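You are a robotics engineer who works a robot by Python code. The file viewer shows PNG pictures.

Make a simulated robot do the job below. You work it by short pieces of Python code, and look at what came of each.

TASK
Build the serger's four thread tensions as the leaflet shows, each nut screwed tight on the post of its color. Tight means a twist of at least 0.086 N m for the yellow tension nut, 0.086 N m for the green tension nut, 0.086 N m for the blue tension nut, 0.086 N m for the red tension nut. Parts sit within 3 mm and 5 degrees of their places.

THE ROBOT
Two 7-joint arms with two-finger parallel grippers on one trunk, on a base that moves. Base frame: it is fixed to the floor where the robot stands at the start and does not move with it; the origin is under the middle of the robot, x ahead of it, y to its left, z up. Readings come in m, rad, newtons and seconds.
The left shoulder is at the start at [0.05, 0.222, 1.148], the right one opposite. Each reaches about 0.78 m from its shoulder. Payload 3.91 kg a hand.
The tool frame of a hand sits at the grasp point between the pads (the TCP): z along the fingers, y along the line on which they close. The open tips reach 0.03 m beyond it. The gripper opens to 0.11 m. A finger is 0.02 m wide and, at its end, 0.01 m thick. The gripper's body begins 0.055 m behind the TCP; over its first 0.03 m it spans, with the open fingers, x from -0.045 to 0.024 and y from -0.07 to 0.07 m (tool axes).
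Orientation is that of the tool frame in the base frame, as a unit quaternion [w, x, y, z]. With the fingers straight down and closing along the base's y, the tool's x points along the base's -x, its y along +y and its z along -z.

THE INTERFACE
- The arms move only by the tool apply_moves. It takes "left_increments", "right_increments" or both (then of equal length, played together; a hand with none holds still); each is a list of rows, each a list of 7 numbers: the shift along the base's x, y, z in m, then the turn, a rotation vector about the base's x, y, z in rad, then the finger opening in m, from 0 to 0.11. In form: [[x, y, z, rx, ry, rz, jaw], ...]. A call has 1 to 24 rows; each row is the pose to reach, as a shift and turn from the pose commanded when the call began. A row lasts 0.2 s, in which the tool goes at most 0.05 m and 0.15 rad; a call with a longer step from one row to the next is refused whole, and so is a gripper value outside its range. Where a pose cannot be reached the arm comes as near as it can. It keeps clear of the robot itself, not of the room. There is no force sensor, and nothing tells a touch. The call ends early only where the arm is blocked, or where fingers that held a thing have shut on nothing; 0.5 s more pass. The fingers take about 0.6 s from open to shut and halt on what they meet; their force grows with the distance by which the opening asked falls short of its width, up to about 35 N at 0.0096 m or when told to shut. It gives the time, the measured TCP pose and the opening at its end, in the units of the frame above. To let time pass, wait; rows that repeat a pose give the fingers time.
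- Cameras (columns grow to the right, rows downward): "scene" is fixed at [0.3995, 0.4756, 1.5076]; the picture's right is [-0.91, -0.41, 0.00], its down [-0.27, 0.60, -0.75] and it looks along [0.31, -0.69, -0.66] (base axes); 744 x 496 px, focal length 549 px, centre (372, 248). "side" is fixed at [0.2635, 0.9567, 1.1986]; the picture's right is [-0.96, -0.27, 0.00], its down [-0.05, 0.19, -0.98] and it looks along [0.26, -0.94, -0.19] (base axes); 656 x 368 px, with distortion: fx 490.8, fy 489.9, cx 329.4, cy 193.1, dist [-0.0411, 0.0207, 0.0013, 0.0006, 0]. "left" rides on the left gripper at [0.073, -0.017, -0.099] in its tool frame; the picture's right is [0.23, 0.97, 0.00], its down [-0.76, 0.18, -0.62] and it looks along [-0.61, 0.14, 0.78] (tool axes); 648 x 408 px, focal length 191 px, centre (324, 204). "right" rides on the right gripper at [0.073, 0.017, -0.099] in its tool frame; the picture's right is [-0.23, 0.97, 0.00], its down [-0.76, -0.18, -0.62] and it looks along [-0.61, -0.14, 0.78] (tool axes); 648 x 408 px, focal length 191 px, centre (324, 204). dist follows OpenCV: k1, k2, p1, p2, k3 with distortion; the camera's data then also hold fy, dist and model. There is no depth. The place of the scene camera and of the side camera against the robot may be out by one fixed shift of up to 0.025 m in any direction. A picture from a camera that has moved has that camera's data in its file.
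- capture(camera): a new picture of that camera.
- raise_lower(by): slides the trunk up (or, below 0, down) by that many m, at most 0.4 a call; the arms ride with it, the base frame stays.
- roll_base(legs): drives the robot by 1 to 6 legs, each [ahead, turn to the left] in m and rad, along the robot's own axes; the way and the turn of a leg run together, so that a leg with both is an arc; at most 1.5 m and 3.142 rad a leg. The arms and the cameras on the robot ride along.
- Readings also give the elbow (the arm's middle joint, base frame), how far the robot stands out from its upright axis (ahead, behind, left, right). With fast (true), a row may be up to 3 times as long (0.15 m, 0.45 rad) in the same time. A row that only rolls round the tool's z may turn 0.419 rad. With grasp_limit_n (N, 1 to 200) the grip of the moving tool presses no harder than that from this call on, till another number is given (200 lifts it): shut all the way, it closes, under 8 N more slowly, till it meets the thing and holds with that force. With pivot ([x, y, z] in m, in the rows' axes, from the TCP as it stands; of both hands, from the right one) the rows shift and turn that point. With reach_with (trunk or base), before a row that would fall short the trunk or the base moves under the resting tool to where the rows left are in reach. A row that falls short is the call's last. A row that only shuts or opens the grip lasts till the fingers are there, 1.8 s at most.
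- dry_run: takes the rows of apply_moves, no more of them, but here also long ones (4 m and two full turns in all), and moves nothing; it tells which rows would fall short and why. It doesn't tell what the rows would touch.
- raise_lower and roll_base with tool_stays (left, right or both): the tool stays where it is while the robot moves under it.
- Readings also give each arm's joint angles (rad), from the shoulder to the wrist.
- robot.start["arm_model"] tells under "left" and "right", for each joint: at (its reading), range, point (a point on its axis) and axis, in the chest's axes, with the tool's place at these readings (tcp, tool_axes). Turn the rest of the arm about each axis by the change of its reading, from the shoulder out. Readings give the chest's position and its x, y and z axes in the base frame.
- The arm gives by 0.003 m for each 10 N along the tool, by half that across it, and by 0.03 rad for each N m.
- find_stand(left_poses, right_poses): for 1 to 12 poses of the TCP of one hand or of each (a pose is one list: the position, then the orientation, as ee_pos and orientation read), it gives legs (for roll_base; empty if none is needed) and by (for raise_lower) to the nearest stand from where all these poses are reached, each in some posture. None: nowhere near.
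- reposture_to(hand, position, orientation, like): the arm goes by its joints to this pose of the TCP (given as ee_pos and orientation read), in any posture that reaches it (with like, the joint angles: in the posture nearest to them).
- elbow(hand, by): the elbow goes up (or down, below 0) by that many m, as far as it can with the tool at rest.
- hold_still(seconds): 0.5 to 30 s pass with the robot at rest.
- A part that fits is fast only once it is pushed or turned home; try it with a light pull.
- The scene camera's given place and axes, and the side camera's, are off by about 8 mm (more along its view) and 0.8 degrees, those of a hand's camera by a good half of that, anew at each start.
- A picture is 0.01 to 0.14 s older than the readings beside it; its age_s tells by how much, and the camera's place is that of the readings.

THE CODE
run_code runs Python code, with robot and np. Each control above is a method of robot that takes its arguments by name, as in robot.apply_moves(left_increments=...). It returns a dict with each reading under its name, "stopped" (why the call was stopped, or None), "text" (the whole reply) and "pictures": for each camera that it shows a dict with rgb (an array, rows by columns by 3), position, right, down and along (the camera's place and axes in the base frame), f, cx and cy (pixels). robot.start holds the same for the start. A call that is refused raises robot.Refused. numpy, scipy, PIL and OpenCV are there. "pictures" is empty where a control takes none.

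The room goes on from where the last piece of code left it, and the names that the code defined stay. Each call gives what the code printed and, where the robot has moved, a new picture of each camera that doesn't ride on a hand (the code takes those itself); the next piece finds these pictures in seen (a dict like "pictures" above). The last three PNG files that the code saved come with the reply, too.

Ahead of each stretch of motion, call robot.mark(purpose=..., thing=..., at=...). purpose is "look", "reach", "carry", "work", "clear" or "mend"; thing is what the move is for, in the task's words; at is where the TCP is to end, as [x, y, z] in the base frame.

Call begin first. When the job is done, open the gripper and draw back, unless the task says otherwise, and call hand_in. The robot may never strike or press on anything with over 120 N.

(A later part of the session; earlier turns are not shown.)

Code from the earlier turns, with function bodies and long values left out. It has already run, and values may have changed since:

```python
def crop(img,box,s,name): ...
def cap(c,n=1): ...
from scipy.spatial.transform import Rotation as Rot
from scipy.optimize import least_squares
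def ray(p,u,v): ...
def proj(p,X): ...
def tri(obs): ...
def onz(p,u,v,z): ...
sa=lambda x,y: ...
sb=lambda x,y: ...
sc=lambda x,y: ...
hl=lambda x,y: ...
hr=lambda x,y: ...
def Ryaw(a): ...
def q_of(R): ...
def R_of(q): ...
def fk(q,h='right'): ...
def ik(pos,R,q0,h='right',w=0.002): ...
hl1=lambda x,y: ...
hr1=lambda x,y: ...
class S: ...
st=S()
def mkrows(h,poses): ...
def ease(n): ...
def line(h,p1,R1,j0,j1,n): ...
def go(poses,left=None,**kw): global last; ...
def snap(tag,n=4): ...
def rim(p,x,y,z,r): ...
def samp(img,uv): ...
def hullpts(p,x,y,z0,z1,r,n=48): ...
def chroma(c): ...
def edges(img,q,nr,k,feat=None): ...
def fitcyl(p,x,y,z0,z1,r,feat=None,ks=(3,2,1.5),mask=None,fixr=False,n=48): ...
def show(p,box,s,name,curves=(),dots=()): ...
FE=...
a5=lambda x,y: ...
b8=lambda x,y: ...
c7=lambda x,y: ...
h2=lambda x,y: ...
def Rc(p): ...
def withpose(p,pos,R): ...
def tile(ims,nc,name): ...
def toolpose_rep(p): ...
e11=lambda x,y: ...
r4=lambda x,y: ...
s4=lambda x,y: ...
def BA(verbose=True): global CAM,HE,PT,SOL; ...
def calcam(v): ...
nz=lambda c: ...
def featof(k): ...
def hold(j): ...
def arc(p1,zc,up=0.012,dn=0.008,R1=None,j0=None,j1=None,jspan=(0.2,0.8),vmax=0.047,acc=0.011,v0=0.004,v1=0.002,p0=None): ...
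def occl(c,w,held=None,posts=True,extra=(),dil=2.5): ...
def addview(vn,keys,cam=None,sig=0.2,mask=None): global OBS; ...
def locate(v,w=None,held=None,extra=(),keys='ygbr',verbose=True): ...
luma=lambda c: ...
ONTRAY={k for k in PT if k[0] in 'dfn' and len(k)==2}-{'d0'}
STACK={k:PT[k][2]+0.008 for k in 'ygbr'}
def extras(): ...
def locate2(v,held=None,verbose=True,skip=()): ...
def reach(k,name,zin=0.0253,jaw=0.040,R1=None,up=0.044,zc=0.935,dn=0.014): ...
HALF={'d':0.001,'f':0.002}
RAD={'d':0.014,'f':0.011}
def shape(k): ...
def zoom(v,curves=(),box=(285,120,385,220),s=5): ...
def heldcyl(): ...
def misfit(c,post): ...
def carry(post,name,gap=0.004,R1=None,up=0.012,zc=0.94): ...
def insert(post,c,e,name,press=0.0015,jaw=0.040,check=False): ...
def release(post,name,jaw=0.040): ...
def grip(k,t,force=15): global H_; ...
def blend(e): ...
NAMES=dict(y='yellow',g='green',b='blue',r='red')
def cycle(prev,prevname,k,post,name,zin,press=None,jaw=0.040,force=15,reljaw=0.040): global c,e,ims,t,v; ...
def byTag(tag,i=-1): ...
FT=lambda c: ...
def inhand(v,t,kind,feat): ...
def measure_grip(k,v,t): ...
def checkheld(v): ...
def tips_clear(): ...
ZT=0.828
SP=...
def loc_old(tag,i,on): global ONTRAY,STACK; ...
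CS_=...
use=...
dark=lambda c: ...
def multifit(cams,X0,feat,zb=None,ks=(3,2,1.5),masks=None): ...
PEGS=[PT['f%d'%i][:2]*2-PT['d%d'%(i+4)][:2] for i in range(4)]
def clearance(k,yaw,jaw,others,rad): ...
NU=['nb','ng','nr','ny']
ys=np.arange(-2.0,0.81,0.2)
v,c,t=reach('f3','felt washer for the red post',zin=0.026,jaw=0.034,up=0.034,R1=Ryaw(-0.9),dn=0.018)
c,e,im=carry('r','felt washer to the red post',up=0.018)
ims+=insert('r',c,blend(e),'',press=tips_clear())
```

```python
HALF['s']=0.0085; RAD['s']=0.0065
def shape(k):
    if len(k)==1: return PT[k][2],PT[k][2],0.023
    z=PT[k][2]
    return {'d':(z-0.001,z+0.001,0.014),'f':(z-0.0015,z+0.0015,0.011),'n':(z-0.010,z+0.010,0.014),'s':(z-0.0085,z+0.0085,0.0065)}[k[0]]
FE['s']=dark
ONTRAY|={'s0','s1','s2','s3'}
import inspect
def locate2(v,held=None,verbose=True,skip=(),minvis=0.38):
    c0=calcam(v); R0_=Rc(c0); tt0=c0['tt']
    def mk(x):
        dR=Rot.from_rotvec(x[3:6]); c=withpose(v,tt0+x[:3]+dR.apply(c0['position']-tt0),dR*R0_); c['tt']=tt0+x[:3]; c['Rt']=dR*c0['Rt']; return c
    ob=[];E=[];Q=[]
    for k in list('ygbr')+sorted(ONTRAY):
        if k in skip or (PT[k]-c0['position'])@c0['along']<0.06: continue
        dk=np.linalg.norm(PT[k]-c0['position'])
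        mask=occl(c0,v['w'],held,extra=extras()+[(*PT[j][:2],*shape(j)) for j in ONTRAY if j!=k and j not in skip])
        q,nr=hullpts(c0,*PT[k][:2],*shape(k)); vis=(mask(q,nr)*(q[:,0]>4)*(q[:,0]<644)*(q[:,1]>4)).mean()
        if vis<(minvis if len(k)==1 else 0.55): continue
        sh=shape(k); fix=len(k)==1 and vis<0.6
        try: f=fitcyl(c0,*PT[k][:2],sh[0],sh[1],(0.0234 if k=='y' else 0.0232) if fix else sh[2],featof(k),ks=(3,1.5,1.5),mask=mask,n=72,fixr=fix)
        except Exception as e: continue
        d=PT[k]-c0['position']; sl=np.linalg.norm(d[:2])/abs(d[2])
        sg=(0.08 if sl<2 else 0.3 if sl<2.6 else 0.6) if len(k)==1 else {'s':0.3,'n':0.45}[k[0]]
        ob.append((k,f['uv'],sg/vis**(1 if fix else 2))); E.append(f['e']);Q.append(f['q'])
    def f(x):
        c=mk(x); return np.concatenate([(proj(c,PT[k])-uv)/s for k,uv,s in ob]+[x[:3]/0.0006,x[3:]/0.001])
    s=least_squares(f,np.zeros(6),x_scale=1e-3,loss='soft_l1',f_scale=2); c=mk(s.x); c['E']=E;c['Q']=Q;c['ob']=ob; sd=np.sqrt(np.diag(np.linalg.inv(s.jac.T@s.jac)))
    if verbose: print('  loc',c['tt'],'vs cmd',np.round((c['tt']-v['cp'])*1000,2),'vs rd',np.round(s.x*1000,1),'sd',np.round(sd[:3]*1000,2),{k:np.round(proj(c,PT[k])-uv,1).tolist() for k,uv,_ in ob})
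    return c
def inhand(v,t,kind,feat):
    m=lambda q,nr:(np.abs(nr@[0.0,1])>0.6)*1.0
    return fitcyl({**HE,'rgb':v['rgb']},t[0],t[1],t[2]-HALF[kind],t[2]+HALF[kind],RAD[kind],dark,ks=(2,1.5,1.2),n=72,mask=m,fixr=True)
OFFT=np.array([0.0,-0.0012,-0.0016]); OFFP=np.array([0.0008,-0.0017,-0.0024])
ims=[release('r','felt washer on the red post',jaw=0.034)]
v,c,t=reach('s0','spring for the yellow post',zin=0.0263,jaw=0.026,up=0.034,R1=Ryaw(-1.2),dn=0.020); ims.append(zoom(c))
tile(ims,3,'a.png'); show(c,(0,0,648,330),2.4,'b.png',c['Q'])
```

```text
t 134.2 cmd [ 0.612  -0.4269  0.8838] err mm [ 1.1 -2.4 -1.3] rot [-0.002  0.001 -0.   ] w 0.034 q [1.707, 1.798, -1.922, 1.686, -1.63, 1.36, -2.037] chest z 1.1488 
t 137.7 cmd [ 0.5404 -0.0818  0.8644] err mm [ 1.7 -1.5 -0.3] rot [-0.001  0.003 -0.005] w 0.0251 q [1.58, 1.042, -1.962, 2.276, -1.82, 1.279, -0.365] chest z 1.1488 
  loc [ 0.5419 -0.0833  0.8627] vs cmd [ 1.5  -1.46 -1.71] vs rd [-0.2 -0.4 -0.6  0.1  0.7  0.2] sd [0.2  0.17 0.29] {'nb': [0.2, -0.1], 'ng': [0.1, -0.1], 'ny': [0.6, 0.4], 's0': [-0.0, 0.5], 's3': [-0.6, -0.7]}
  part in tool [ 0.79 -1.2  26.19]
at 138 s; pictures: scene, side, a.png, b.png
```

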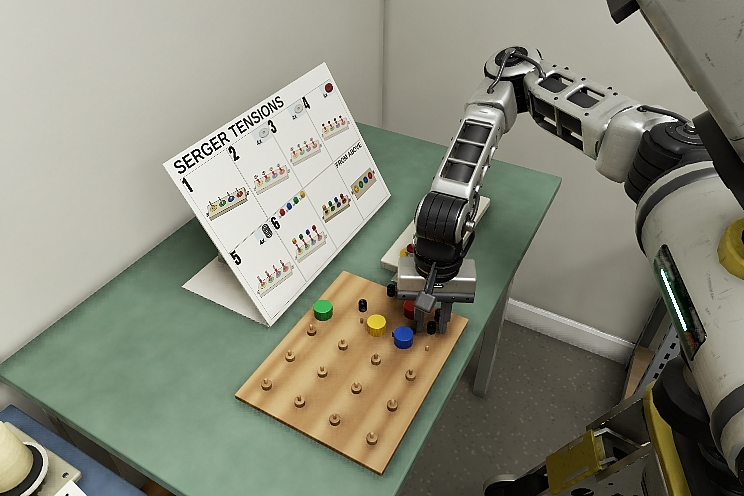

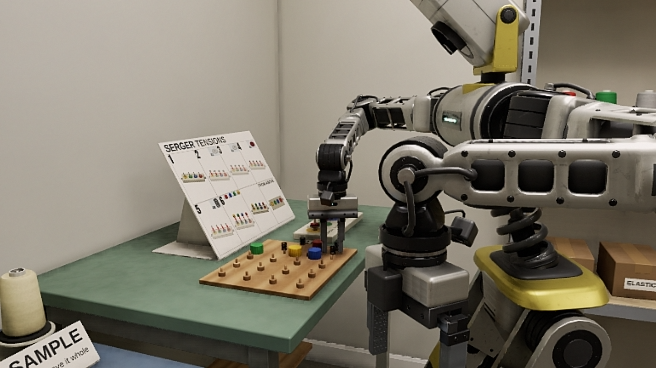

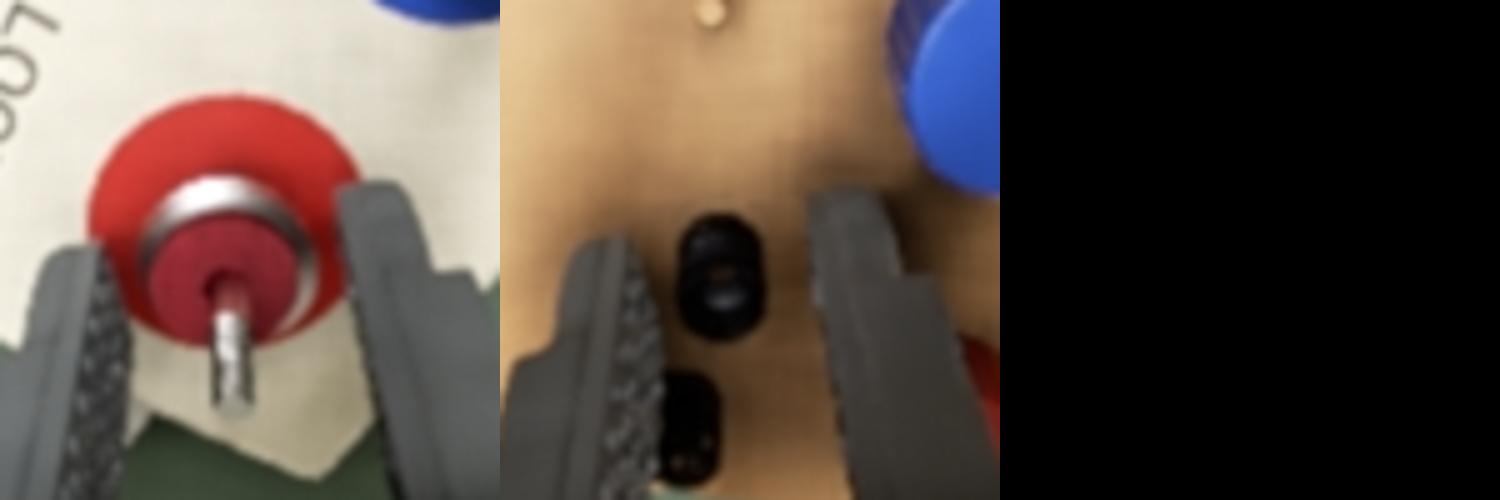

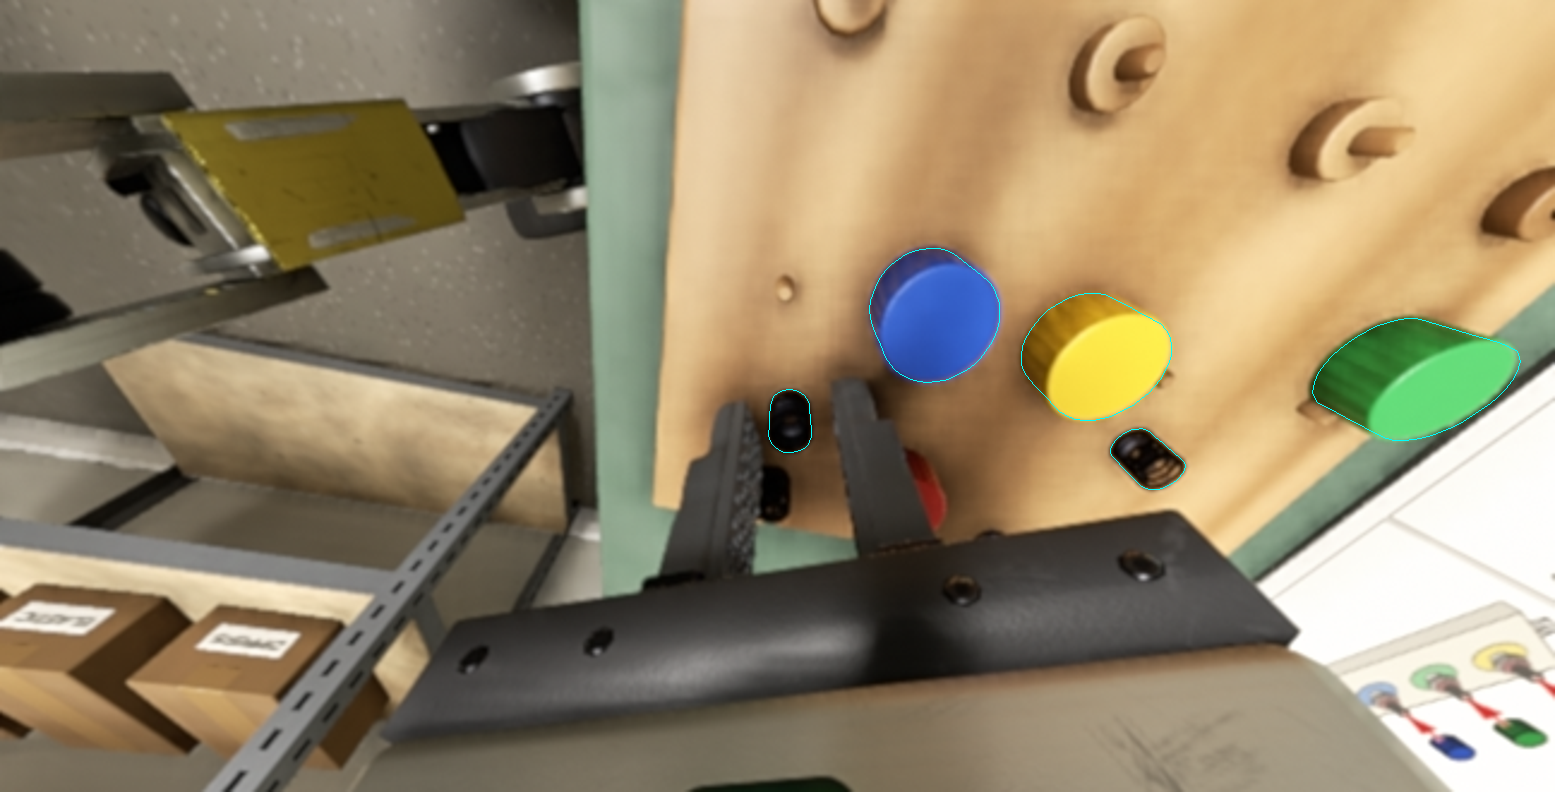

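```python
def measure_grip(k,v,t):
    ONTRAY.discard(k); h=HALF[k[0]]
    c=locate2(v,held=(t[2]-h,t[2]+h,RAD[k[0]]+0.002)); t2=c['Rt'].inv().apply(PT[k]-c['tt'])
    f=inhand(v,t2*[1,0,1],k[0],None); print('  tray place in tool',np.round(t2*1000,2),'in hand',np.round(f['X']*1000,2),round(f['r']*1000,2),round(f['rms'],2))
    f['X'][1]=0; return f
def checkheld(v):
    f=inhand(v,H_['t'],H_['k'][0],None); d=f['X']-H_['t']; print('  slip mm',np.round(d*1000,2),round(f['rms'],2)); return abs(d[0])
t[1]=-0.00125
ims=[grip('s0',t,12)]
c,e,im=carry('y','spring to the yellow post',up=0.024,R1=Ryaw(-0.2),zc=0.945); ims.append(im); checkheld(c)
tile(ims,3,'a.png'); show(c,(0,0,648,330),2.4,'b.png',c['Q'])
```

```text
t 138.8 cmd [ 0.5396 -0.0821  0.8644] err mm [ 0.5 -1.4 -2.7] rot [ 0.     0.    -0.004] w 0.0138 q [1.58, 1.045, -1.963, 2.283, -1.824, 1.279, -0.361] chest z 1.1488 
  loc [ 0.5402 -0.084   0.862 ] vs cmd [ 0.66 -1.91 -2.35] vs rd [ 0.3 -0.6 -0.4  0.1  0.3 -0.4] sd [0.3  0.19 0.34] {'nb': [0.2, 0.1], 'ng': [0.0, 0.1], 'ny': [0.9, 0.6], 's3': [-0.6, -0.4]}
  tray place in tool [ 0.83  0.57 25.55] in hand [ 1.36 -0.33 25.55] 6.5 0.14
t 141.6 cmd [ 0.6305 -0.2306  0.9245] err mm [ 0.3 -1.  -0.1] rot [ 0.     0.    -0.002] w 0.0138 q [1.702, 1.457, -1.827, 2.012, -1.613, 1.452, -2.08] chest z 1.1488 
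  loc [ 0.6313 -0.2323  0.9227] vs cmd [ 0.81 -1.79 -1.81] vs rd [ 0.1  0.2 -0.3 -0.4  0.  -0.1] sd [0.12 0.14 0.16] {'y': [0.1, 0.1], 'g': [0.1, -0.0], 'b': [0.0, -0.0], 'r': [-0.2, 0.0], 'ng': [0.3, 0.3], 'ny': [0.6, 0.0], 's2': [-0.1, -0.1], 's3': [-0.7, -0.2]}
  misfit mm [-0.02  0.13 -4.59]
  slip mm [-0.   -0.24  0.  ] 0.28
at 142 s; pictures: scene, side, a.png, b.png
```

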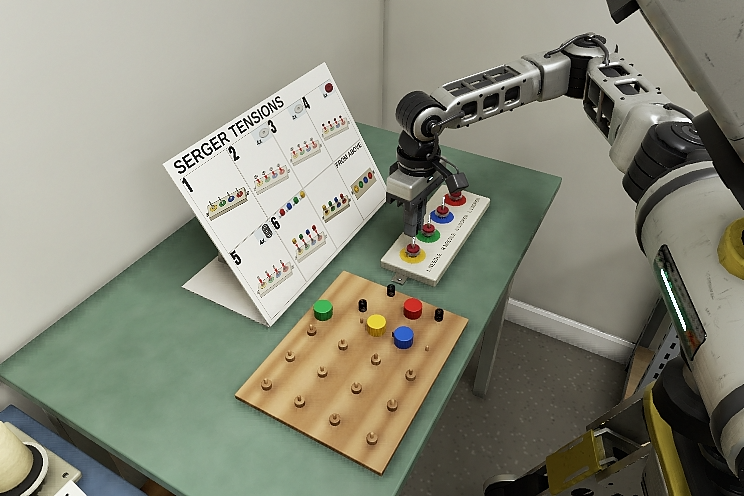

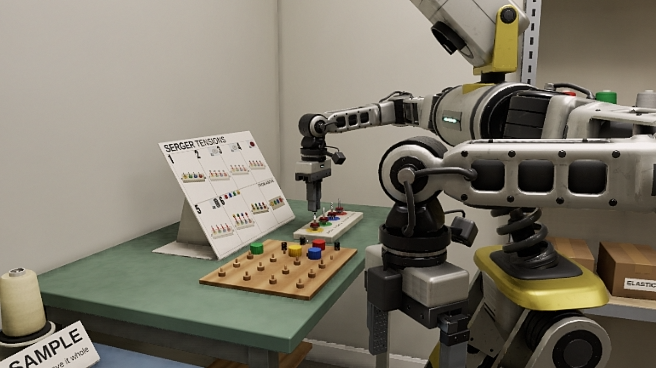

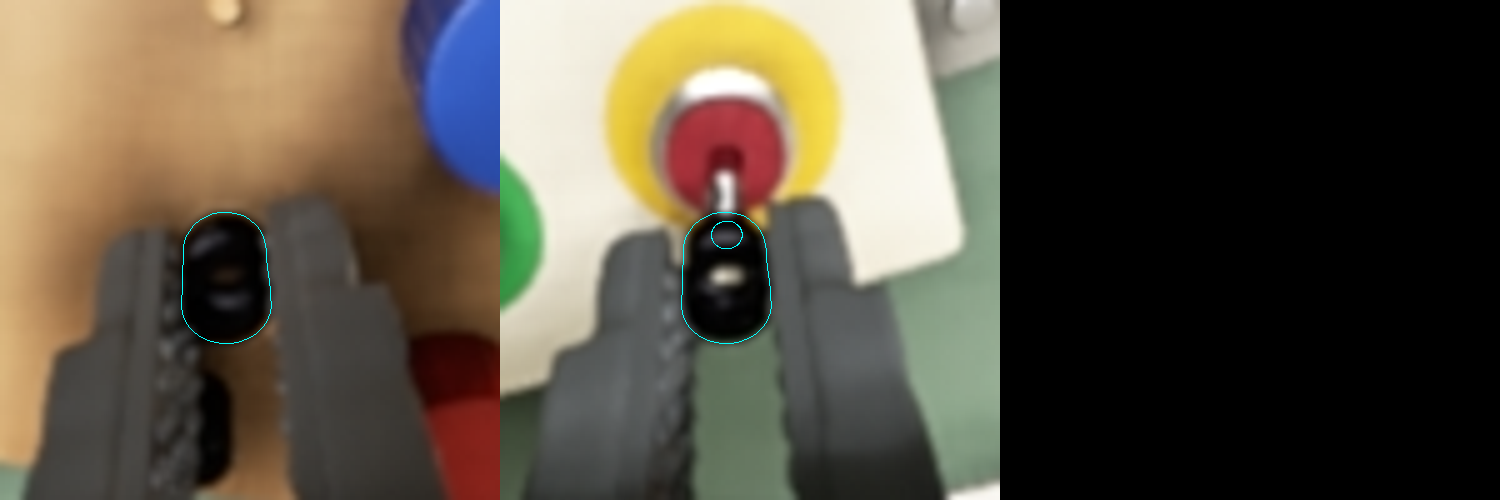

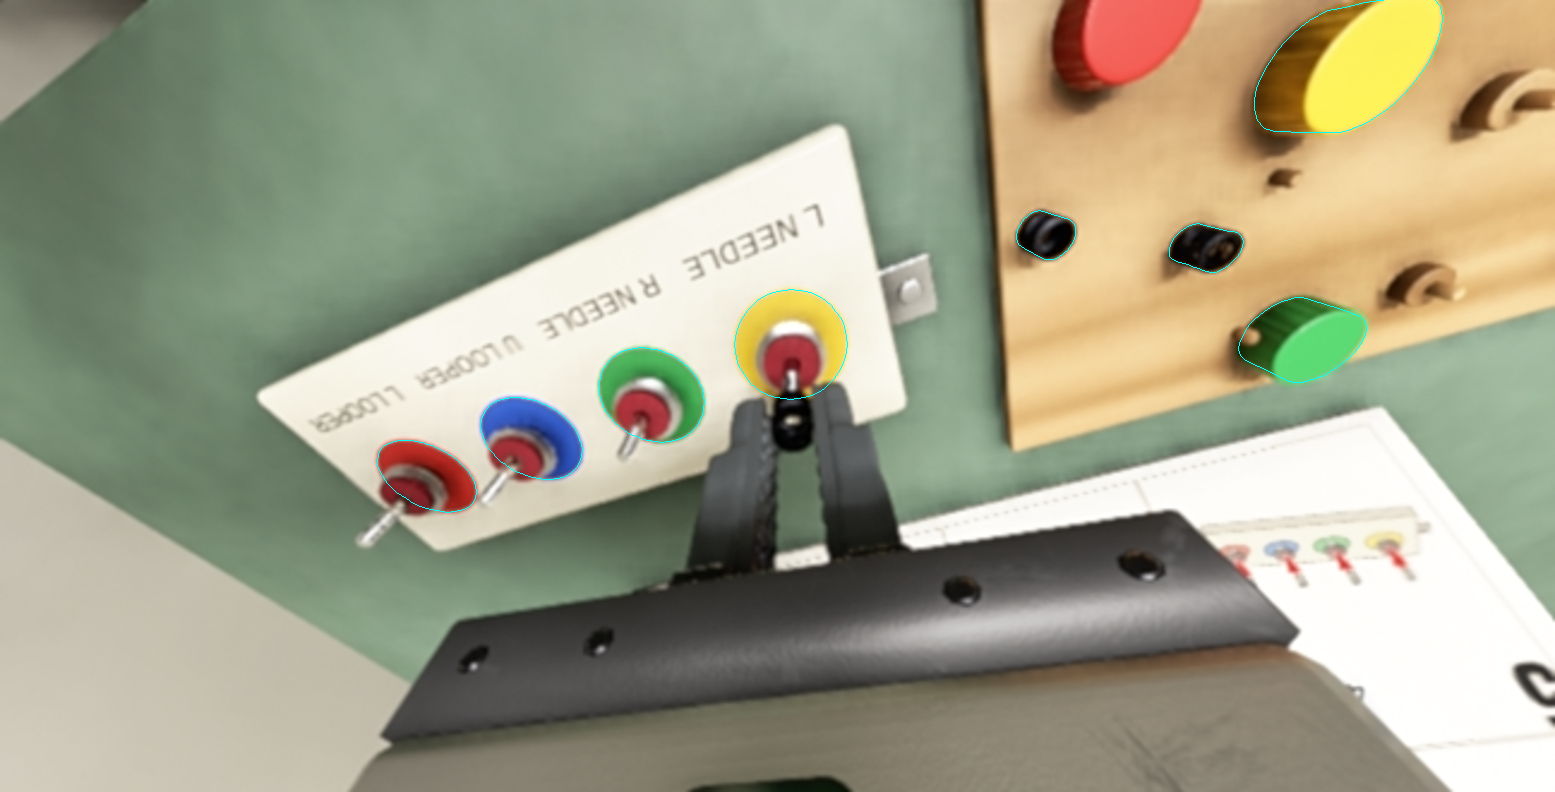

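```python
ims=insert('y',c,blend(e),'',press=0.0005); tile(ims,1,'a.png')
```

```text
t 143.4 cmd [ 0.6303 -0.2305  0.8886] err mm [ 0.  -1.2  1.7] rot [-0.002 -0.004 -0.004] w 0.014 q [1.623, 1.438, -1.864, 1.991, -1.669, 1.349, -2.07] chest z 1.1489 
  loc [ 0.6312 -0.232   0.8887] vs cmd [ 0.93 -1.55  0.12] vs rd [ 1.   0.5 -0.7 -1.1 -0.2  1.3] sd [0.1  0.12 0.15] {'y': [0.1, 0.1], 'g': [0.2, 0.1], 'b': [-0.0, -0.1], 'r': [-0.2, 0.0], 'ng': [0.9, 0.4], 's2': [-0.3, -0.4], 's3': [-0.9, -0.5]}
  misfit mm [ 0.01 -0.14 29.47] bottom above seat 1.43
at 143 s; pictures: scene, side, a.png
```

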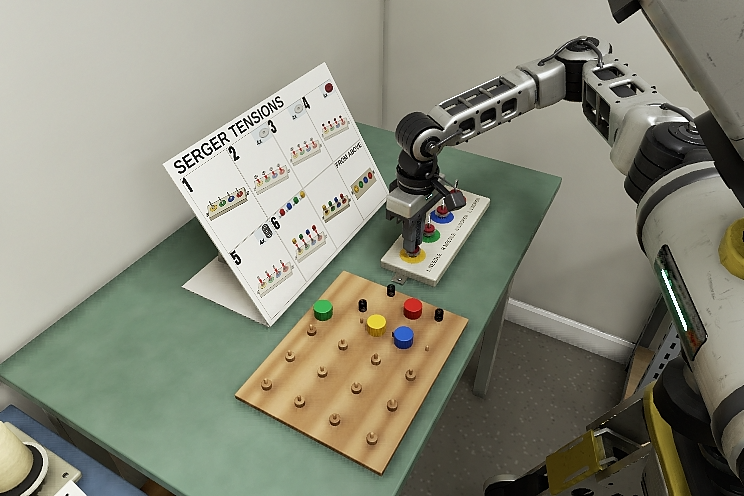

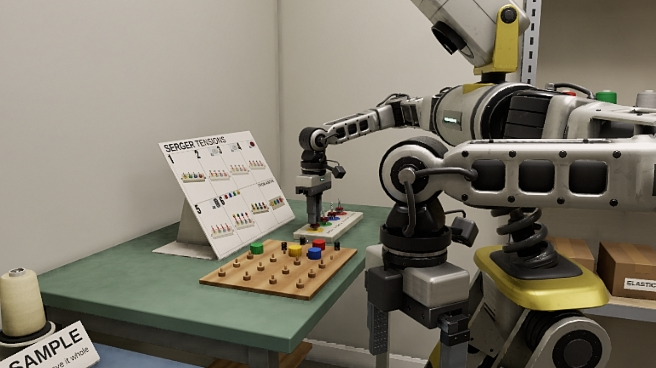

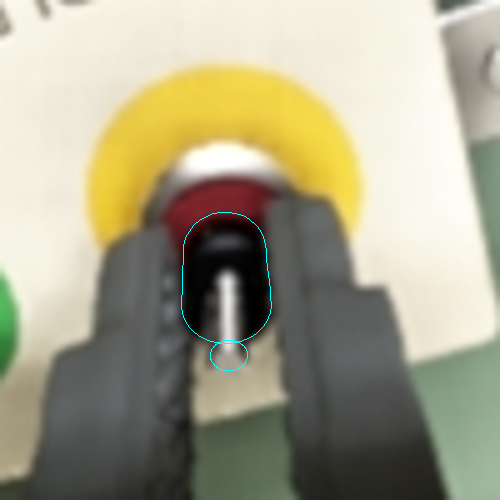

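```python
for k in 'ygbr': STACK[k]+=0.0014
def cycle(prev,prevname,k,post,name,zin,press,jaw,force,reljaw,ypick,yplace):
    global c,e,t,v,ims
    ims=[release(prev,prevname+' on the %s post'%NAMES[prev],jaw=reljaw)]
    try:
        v,c,t=reach(k,name+' for the %s post'%NAMES[post],zin=zin,jaw=jaw,up=max(0.914-st.p['right'][2],0.02)+0.004,R1=Ryaw(ypick),dn=0.02); ims.append(zoom(c))
        assert abs(t[1])<0.003 and abs(t[2]-zin)<0.002
        ims.append(grip(k,t,force))
        c,e,im=carry(post,name+' to the %s post'%NAMES[post],up=0.024,R1=Ryaw(yplace),zc=0.945); ims.append(im)
        show(c,(90,40,648,260),2.6,'b.png')
        assert np.linalg.norm(e[:2]-[0.0005,0])<0.002 and checkheld(c)<0.0007 and e[2]<-0.0015
        ims+=insert(post,c,blend(e),'',press=press)
    finally: tile(ims,3,'a.png')
cycle('y','spring','s1','g','spring',0.0263,0.0,0.026,12,0.026,-0.2,-0.2)
```

```text
t 144.0 cmd [ 0.6303 -0.2305  0.8886] err mm [ 0.1 -0.2 -1.5] rot [-0.004 -0.004 -0.004] w 0.0257 q [1.618, 1.436, -1.868, 1.991, -1.674, 1.34, -2.068] chest z 1.1487 
t 146.5 cmd [ 0.5382 -0.1124  0.8644] err mm [-0.2 -0.9 -1.1] rot [-0.002 -0.004 -0.004] w 0.0257 q [1.576, 1.169, -1.976, 2.32, -1.854, 1.283, -1.442] chest z 1.148 
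  loc [ 0.538  -0.1143  0.863 ] vs cmd [-0.19 -1.89 -1.36] vs rd [-0.1 -1.4  0.5  0.   0.   0.2] sd [0.32 0.23 0.45] {'r': [0.6, -0.2], 'nb': [0.4, -0.2], 's1': [-0.4, 0.2]}
  part in tool [ 0.04  0.75 26.54]
t 147.9 cmd [ 0.5382 -0.1124  0.8644] err mm [-1.3 -1.8 -0.8] rot [-0.002 -0.004 -0.004] w 0.0137 q [1.574, 1.171, -1.974, 2.323, -1.855, 1.283, -1.44] chest z 1.148 
  loc [ 0.5372 -0.1141  0.8631] vs cmd [-1.02 -1.68 -1.28] vs rd [ 0.5 -1.2 -0.   0.  -0.  -0.1] sd [0.47 0.36 0.48] {'r': [0.5, -0.2], 'nb': [-0.3, 0.3]}
  tray place in tool [-0.83  0.7  26.62] in hand [-0.95 -0.17 26.62] 6.5 0.22
t 150.6 cmd [ 0.6227 -0.2958  0.9256] err mm [ 0.7 -2.6 -1.3] rot [ 0.004 -0.002 -0.002] w 0.0136 q [1.676, 1.628, -1.787, 1.969, -1.618, 1.47, -2.292] chest z 1.148 
  loc [ 0.6236 -0.297   0.9231] vs cmd [ 0.84 -1.18 -2.5 ] vs rd [ 0.6 -1.  -0.2 -0.5 -0.1  0.2] sd [0.12 0.12 0.14] {'y': [0.0, 0.1], 'g': [-0.0, 0.1], 'b': [0.0, -0.0], 'r': [-0.0, -0.1], 'ng': [1.0, -0.2], 's2': [-0.1, -0.1], 's3': [-0.2, -0.2]}
  misfit mm [-0.06 -0.54 -3.9 ]
  slip mm [ 0.04 -0.2   0.  ] 0.11
t 152.4 cmd [ 0.6225 -0.2961  0.8922] err mm [ 0.3 -1.8 -0. ] rot [ 0.002 -0.    -0.004] w 0.0136 q [1.607, 1.611, -1.834, 1.951, -1.658, 1.358, -2.286] chest z 1.148 
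  loc [ 0.623  -0.2976  0.8899] vs cmd [ 0.5  -1.57 -2.26] vs rd [ 1.  -0.2 -0.4 -0.9 -0.1  0.4] sd [0.1  0.1  0.13] {'y': [0.1, -0.0], 'g': [0.0, 0.2], 'b': [0.1, 0.1], 'r': [-0.1, -0.1], 's2': [-0.4, -0.3]}
  misfit mm [ 0.45  0.1  29.26] bottom above seat 0.24
at 152 s; pictures: scene, side, b.png, a.png
```

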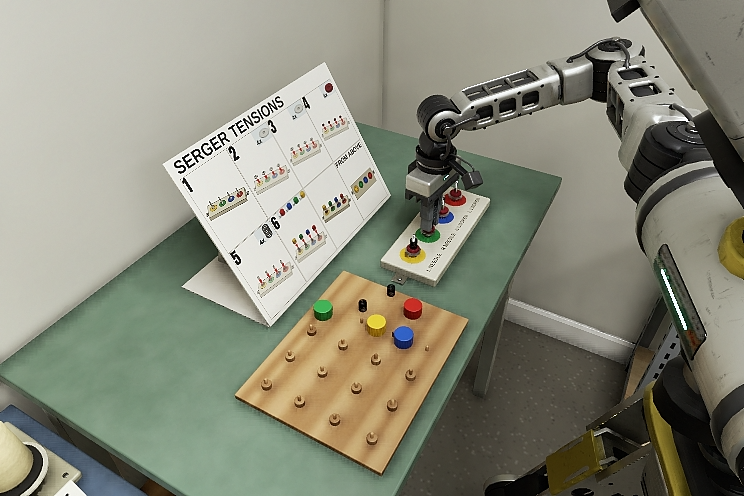

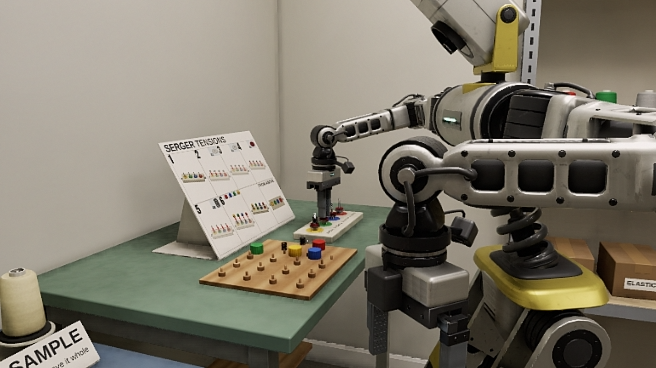

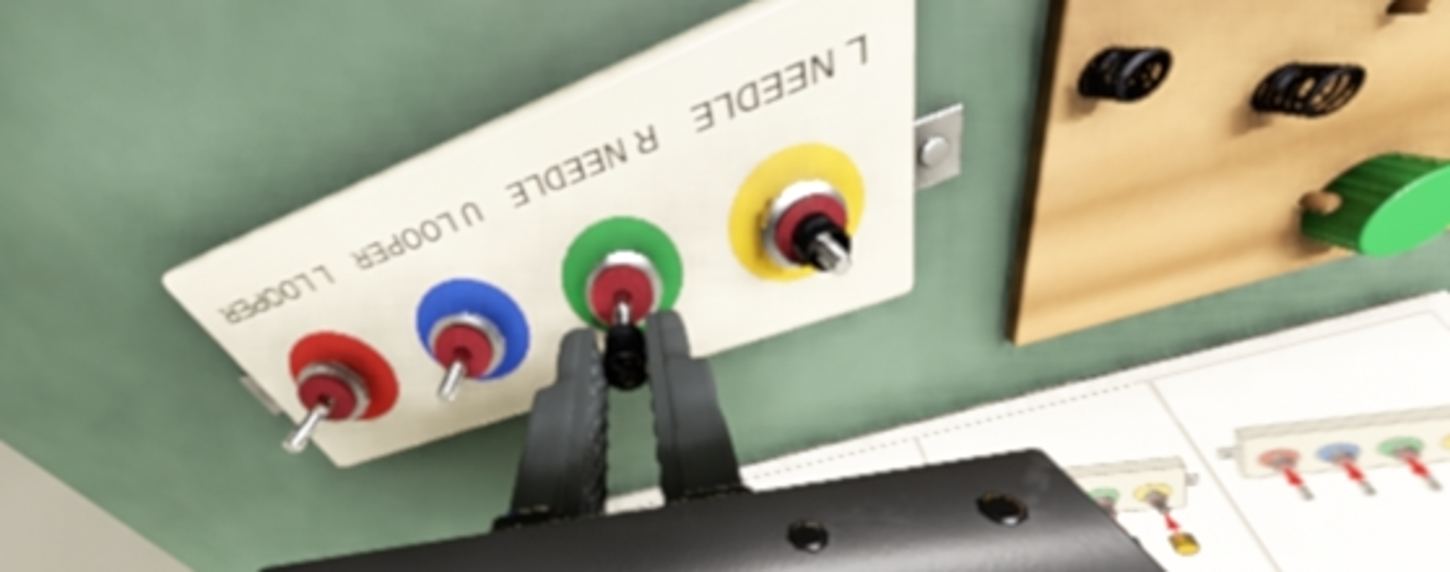

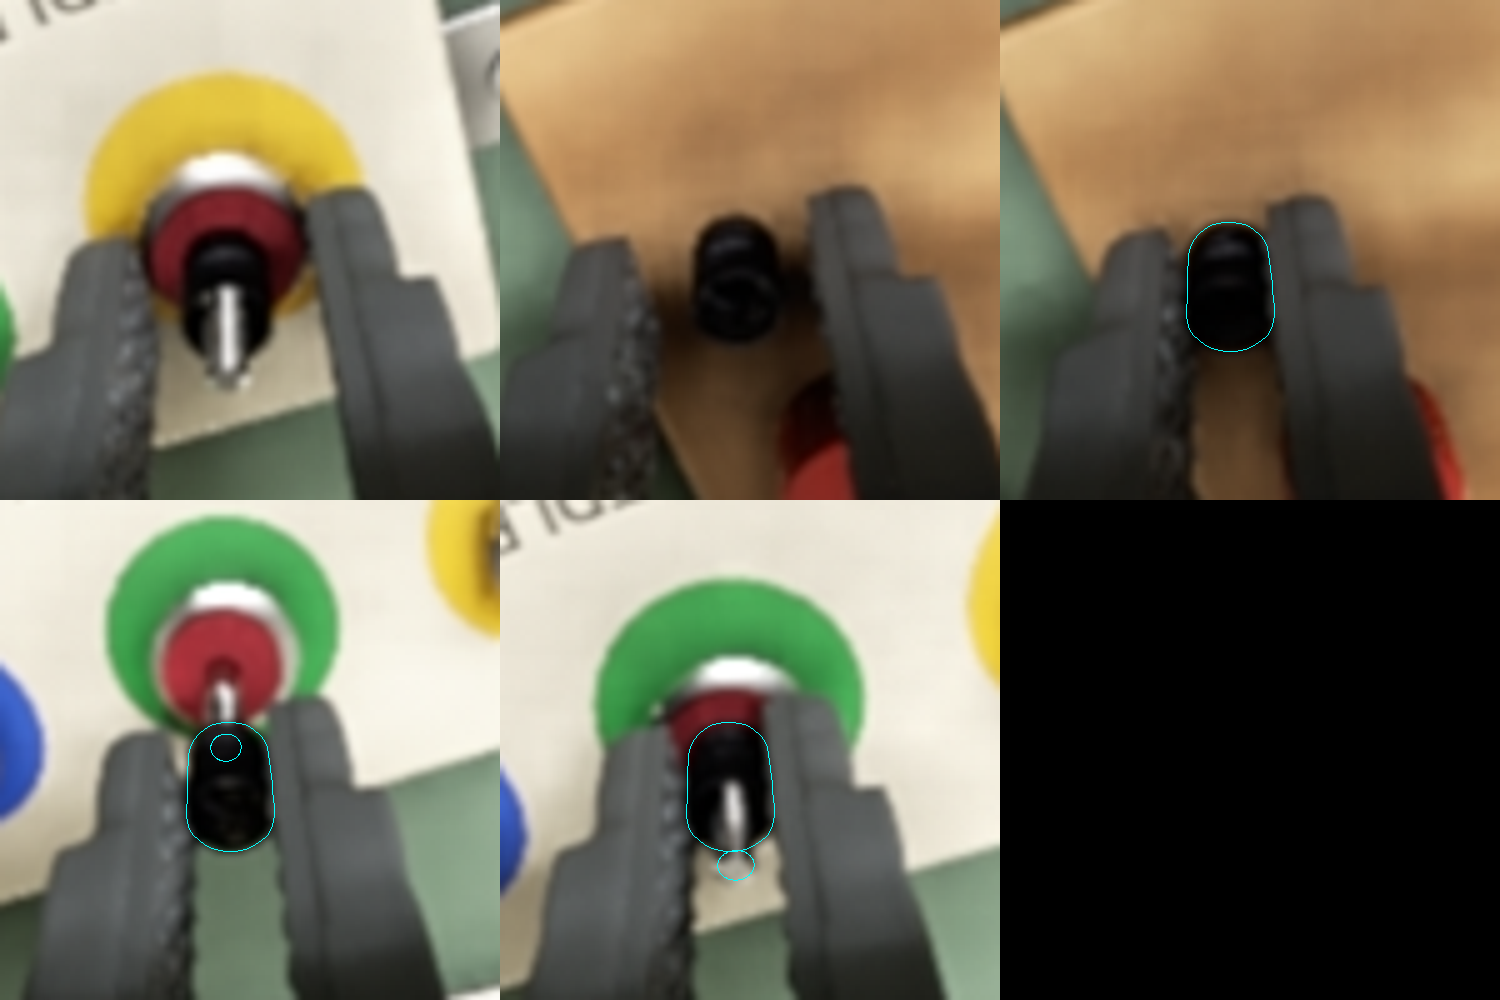

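```python
cycle('g','spring','s2','b','spring',0.0263,0.0,0.026,12,0.026,-0.2,-0.2)
```

```text
t 153.0 cmd [ 0.6225 -0.2961  0.8922] err mm [ 0.3 -1.8 -0. ] rot [ 0.002 -0.    -0.004] w 0.0252 q [1.606, 1.611, -1.834, 1.951, -1.658, 1.358, -2.286] chest z 1.1479 
t 155.7 cmd [ 0.6306 -0.1308  0.8644] err mm [-0.4 -0.6 -1.2] rot [ 0.002 -0.    -0.004] w 0.0252 q [1.506, 1.141, -1.826, 1.983, -1.726, 1.295, -1.768] chest z 1.1481 
  loc [ 0.6303 -0.1321  0.8618] vs cmd [-0.31 -1.33 -2.61] vs rd [ 1.  -0.4 -0.1  0.1  0.1 -0.2] sd [0.12 0.12 0.17] {'y': [-0.0, 0.1], 'g': [-0.0, -0.0], 'b': [0.2, 0.0], 'r': [0.2, -0.0], 'nr': [0.0, 0.3], 'ny': [0.5, 0.9], 's2': [-0.0, -0.3], 's3': [-0.2, -0.3]}
  part in tool [-0.26  0.19 25.29]
t 157.0 cmd [ 0.6306 -0.1308  0.8644] err mm [-0.2 -0.6 -1.2] rot [ 0.002 -0.    -0.004] w 0.0129 q [1.506, 1.141, -1.826, 1.983, -1.726, 1.295, -1.77] chest z 1.1481 
  loc [ 0.6305 -0.1321  0.8618] vs cmd [-0.07 -1.34 -2.6 ] vs rd [ 1.  -0.4 -0.   0.2  0.1 -0.3] sd [0.13 0.13 0.17] {'y': [-0.0, -0.0], 'g': [0.0, -0.0], 'b': [0.1, 0.0], 'r': [0.2, 0.0], 'nr': [-0.0, 0.2], 'ny': [0.6, 0.8], 's3': [-0.2, -0.4]}
  tray place in tool [-0.04  0.15 25.3 ] in hand [-0.68 -0.18 25.3 ] 6.5 0.15
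t 159.7 cmd [ 0.6175 -0.3616  0.9243] err mm [ 0.4 -2.3 -1.6] rot [ 0.002 -0.002 -0.002] w 0.0126 q [1.665, 1.749, -1.768, 1.866, -1.616, 1.475, -2.515] chest z 1.1477 
  loc [ 0.6179 -0.3633  0.9214] vs cmd [ 0.41 -1.73 -2.89] vs rd [ 1.   0.9  0.   0.1 -0.2 -0.3] sd [0.14 0.13 0.2 ] {'y': [-0.0, 0.0], 'g': [0.1, 0.0], 'b': [0.0, -0.0], 'r': [-0.0, -0.0]}
  misfit mm [ 0.31 -0.03 -3.51]
  slip mm [ 0.07 -0.09  0.  ] 0.3
t 161.6 cmd [ 0.6174 -0.3616  0.8913] err mm [ 0.1 -1.3 -0.5] rot [ 0.002 -0.002 -0.004] w 0.0126 q [1.606, 1.728, -1.826, 1.847, -1.637, 1.36, -2.508] chest z 1.1478 
  loc [ 0.6182 -0.3626  0.8897] vs cmd [ 0.76 -0.96 -1.56] vs rd [ 1.4  0.1 -0.9 -0.8 -0.1  1.1] sd [0.11 0.1  0.15] {'y': [-0.1, -0.1], 'g': [0.0, -0.1], 'b': [0.1, 0.3], 'r': [0.0, 0.0]}
  misfit mm [ 0.02 -0.75 28.18] bottom above seat 1.32
at 162 s; pictures: scene, side, b.png, a.png
```

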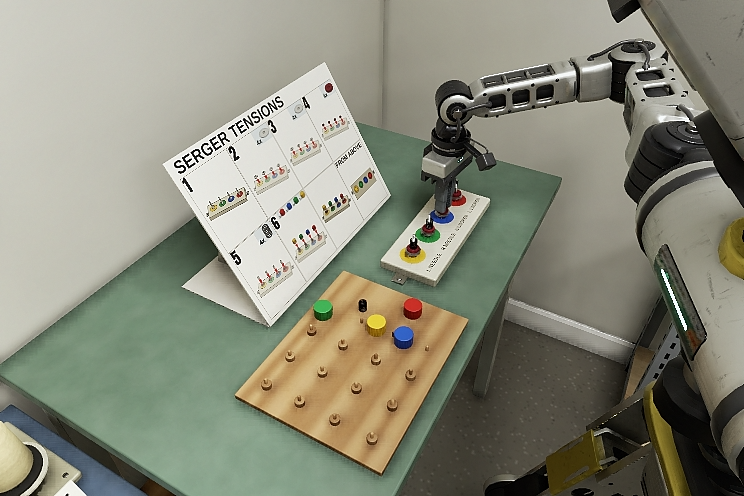

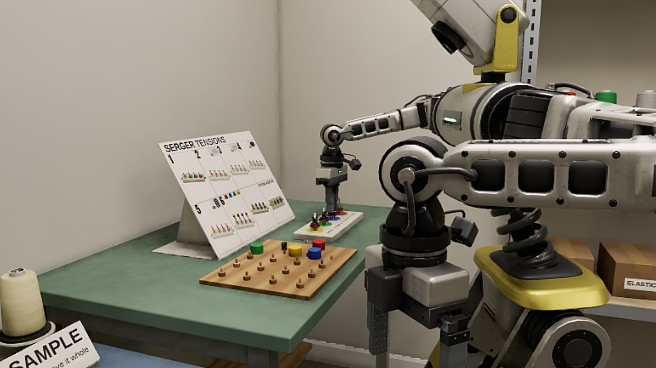

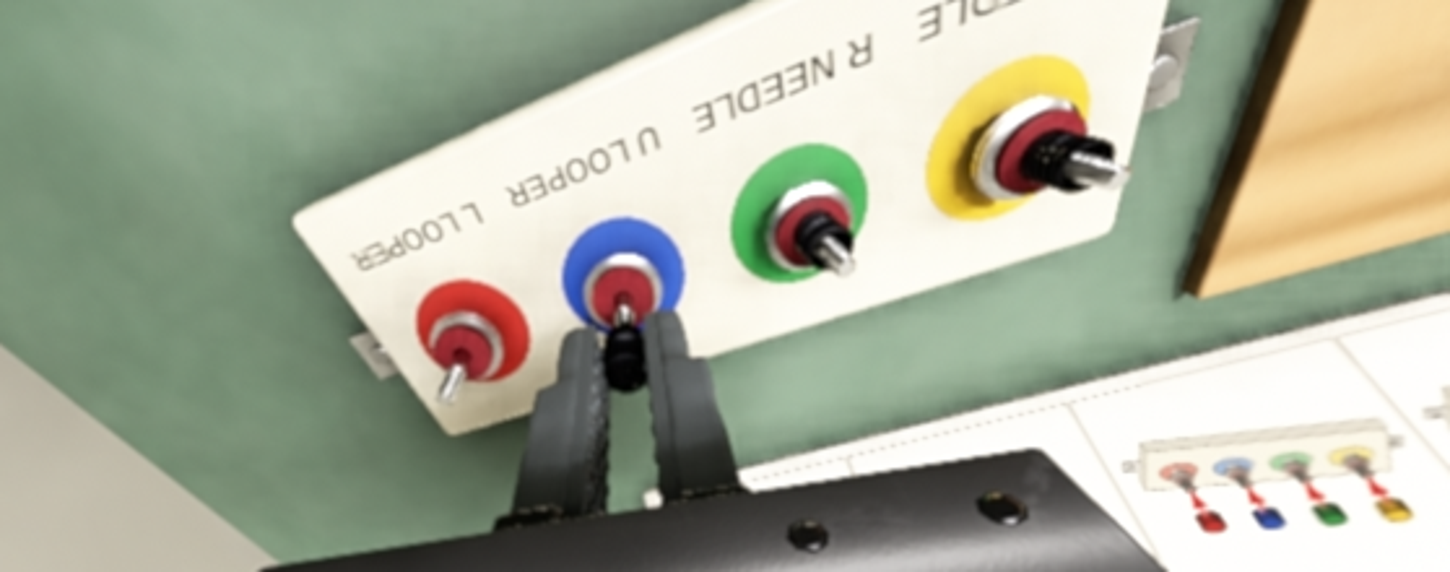

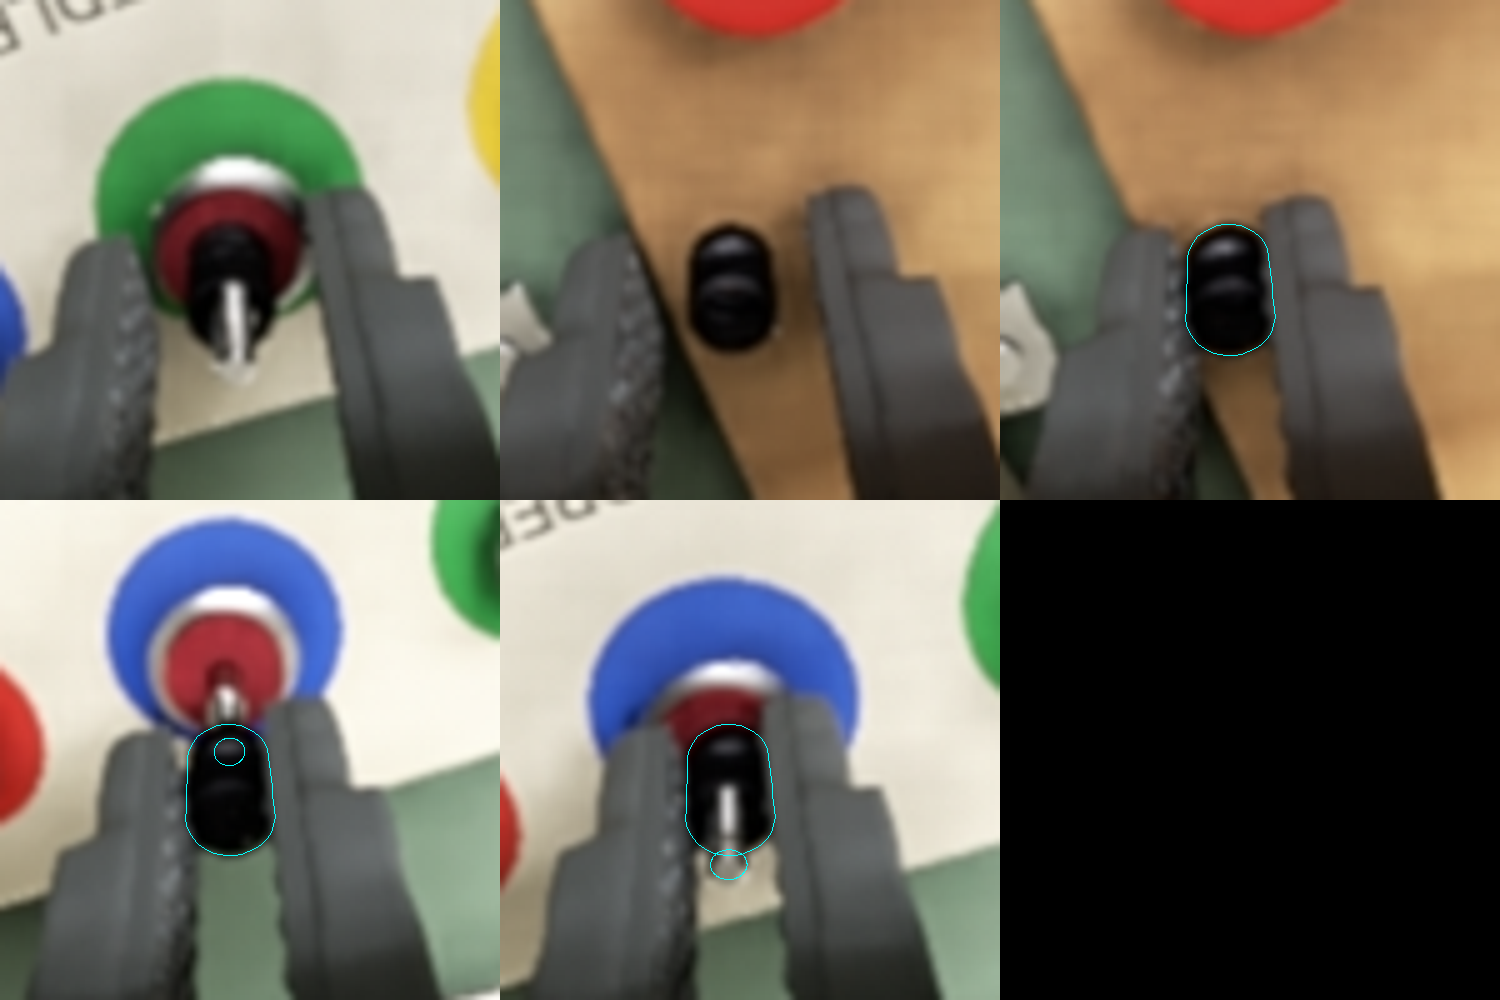

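```python
cycle('b','spring','s3','r','spring',0.0266,0.0005,0.026,12,0.026,-0.75,-0.2)
```

```text
t 162.2 cmd [ 0.6174 -0.3616  0.8913] err mm [-0.3 -0.2 -0.4] rot [ 0.002 -0.002 -0.004] w 0.0258 q [1.604, 1.728, -1.827, 1.848, -1.639, 1.356, -2.506] chest z 1.1477 
t 165.3 cmd [ 0.6593 -0.0791  0.8647] err mm [-0.9 -0.3 -1.2] rot [-0.004  0.001 -0.002] w 0.0258 q [1.525, 0.934, -1.824, 1.82, -1.672, 1.3, -1.183] chest z 1.1481 
  loc [ 0.6592 -0.0797  0.8633] vs cmd [-0.1  -0.54 -1.38] vs rd [ 0.6 -0.   0.8  0.1  0.3  0.4] sd [0.14 0.15 0.32] {'nb': [-1.0, -0.1], 'ng': [-0.1, 0.2], 'nr': [0.1, 0.8], 'ny': [0.4, 0.3], 's3': [0.3, -0.4]}
  part in tool [-0.51 -0.34 26.83]
t 166.6 cmd [ 0.6593 -0.0791  0.8647] err mm [-0.9 -0.4 -1.1] rot [-0.004  0.001 -0.002] w 0.0135 q [1.525, 0.934, -1.824, 1.82, -1.672, 1.3, -1.183] chest z 1.1481 
  loc [ 0.6591 -0.08    0.8636] vs cmd [-0.18 -0.81 -1.11] vs rd [ 0.5 -0.2  1.   0.   0.2  0.2] sd [0.17 0.17 0.35] {'nb': [-0.8, -0.3], 'ng': [-0.2, 0.0], 'nr': [0.3, 0.6], 'ny': [0.8, 0.1]}
  tray place in tool [-0.37 -0.09 27.09] in hand [-0.96 -0.55 27.09] 6.5 0.19
t 170.1 cmd [ 0.6117 -0.4272  0.9261] err mm [ 1.2 -1.1 -1. ] rot [ 0.002 -0.     0.002] w 0.0134 q [1.67, 1.82, -1.752, 1.716, -1.606, 1.489, -2.742] chest z 1.1476 
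  loc [ 0.6124 -0.4282  0.9239] vs cmd [ 0.64 -0.92 -2.21] vs rd [ 1.3 -0.2 -0.9 -0.9 -0.1  0.4] sd [0.16 0.13 0.25] {'y': [-0.1, -0.1], 'g': [-0.0, 0.0], 'b': [0.0, 0.0], 'r': [0.1, 0.1]}
  misfit mm [ 0.13 -0.81 -4.19]
  slip mm [ 0.02 -0.37  0.  ] 0.19
t 171.9 cmd [ 0.6116 -0.4276  0.8919] err mm [-1.7 -0.9 -0.4] rot [ 0.002 -0.002 -0.   ] w 0.0134 q [1.618, 1.803, -1.824, 1.696, -1.606, 1.363, -2.74] chest z 1.1477 
  loc [ 0.6121 -0.4286  0.8908] vs cmd [ 0.46 -0.97 -1.11] vs rd [ 0.8  0.7  0.3  0.2 -0.1  0.8] sd [0.14 0.09 0.19] {'y': [0.1, -0.0], 'g': [-0.1, 0.0], 'b': [-0.0, -0.1], 'r': [0.1, 0.1]}
  misfit mm [ 0.39 -0.39 28.9 ] bottom above seat 0.6
at 172 s; pictures: scene, side, b.png, a.png
```

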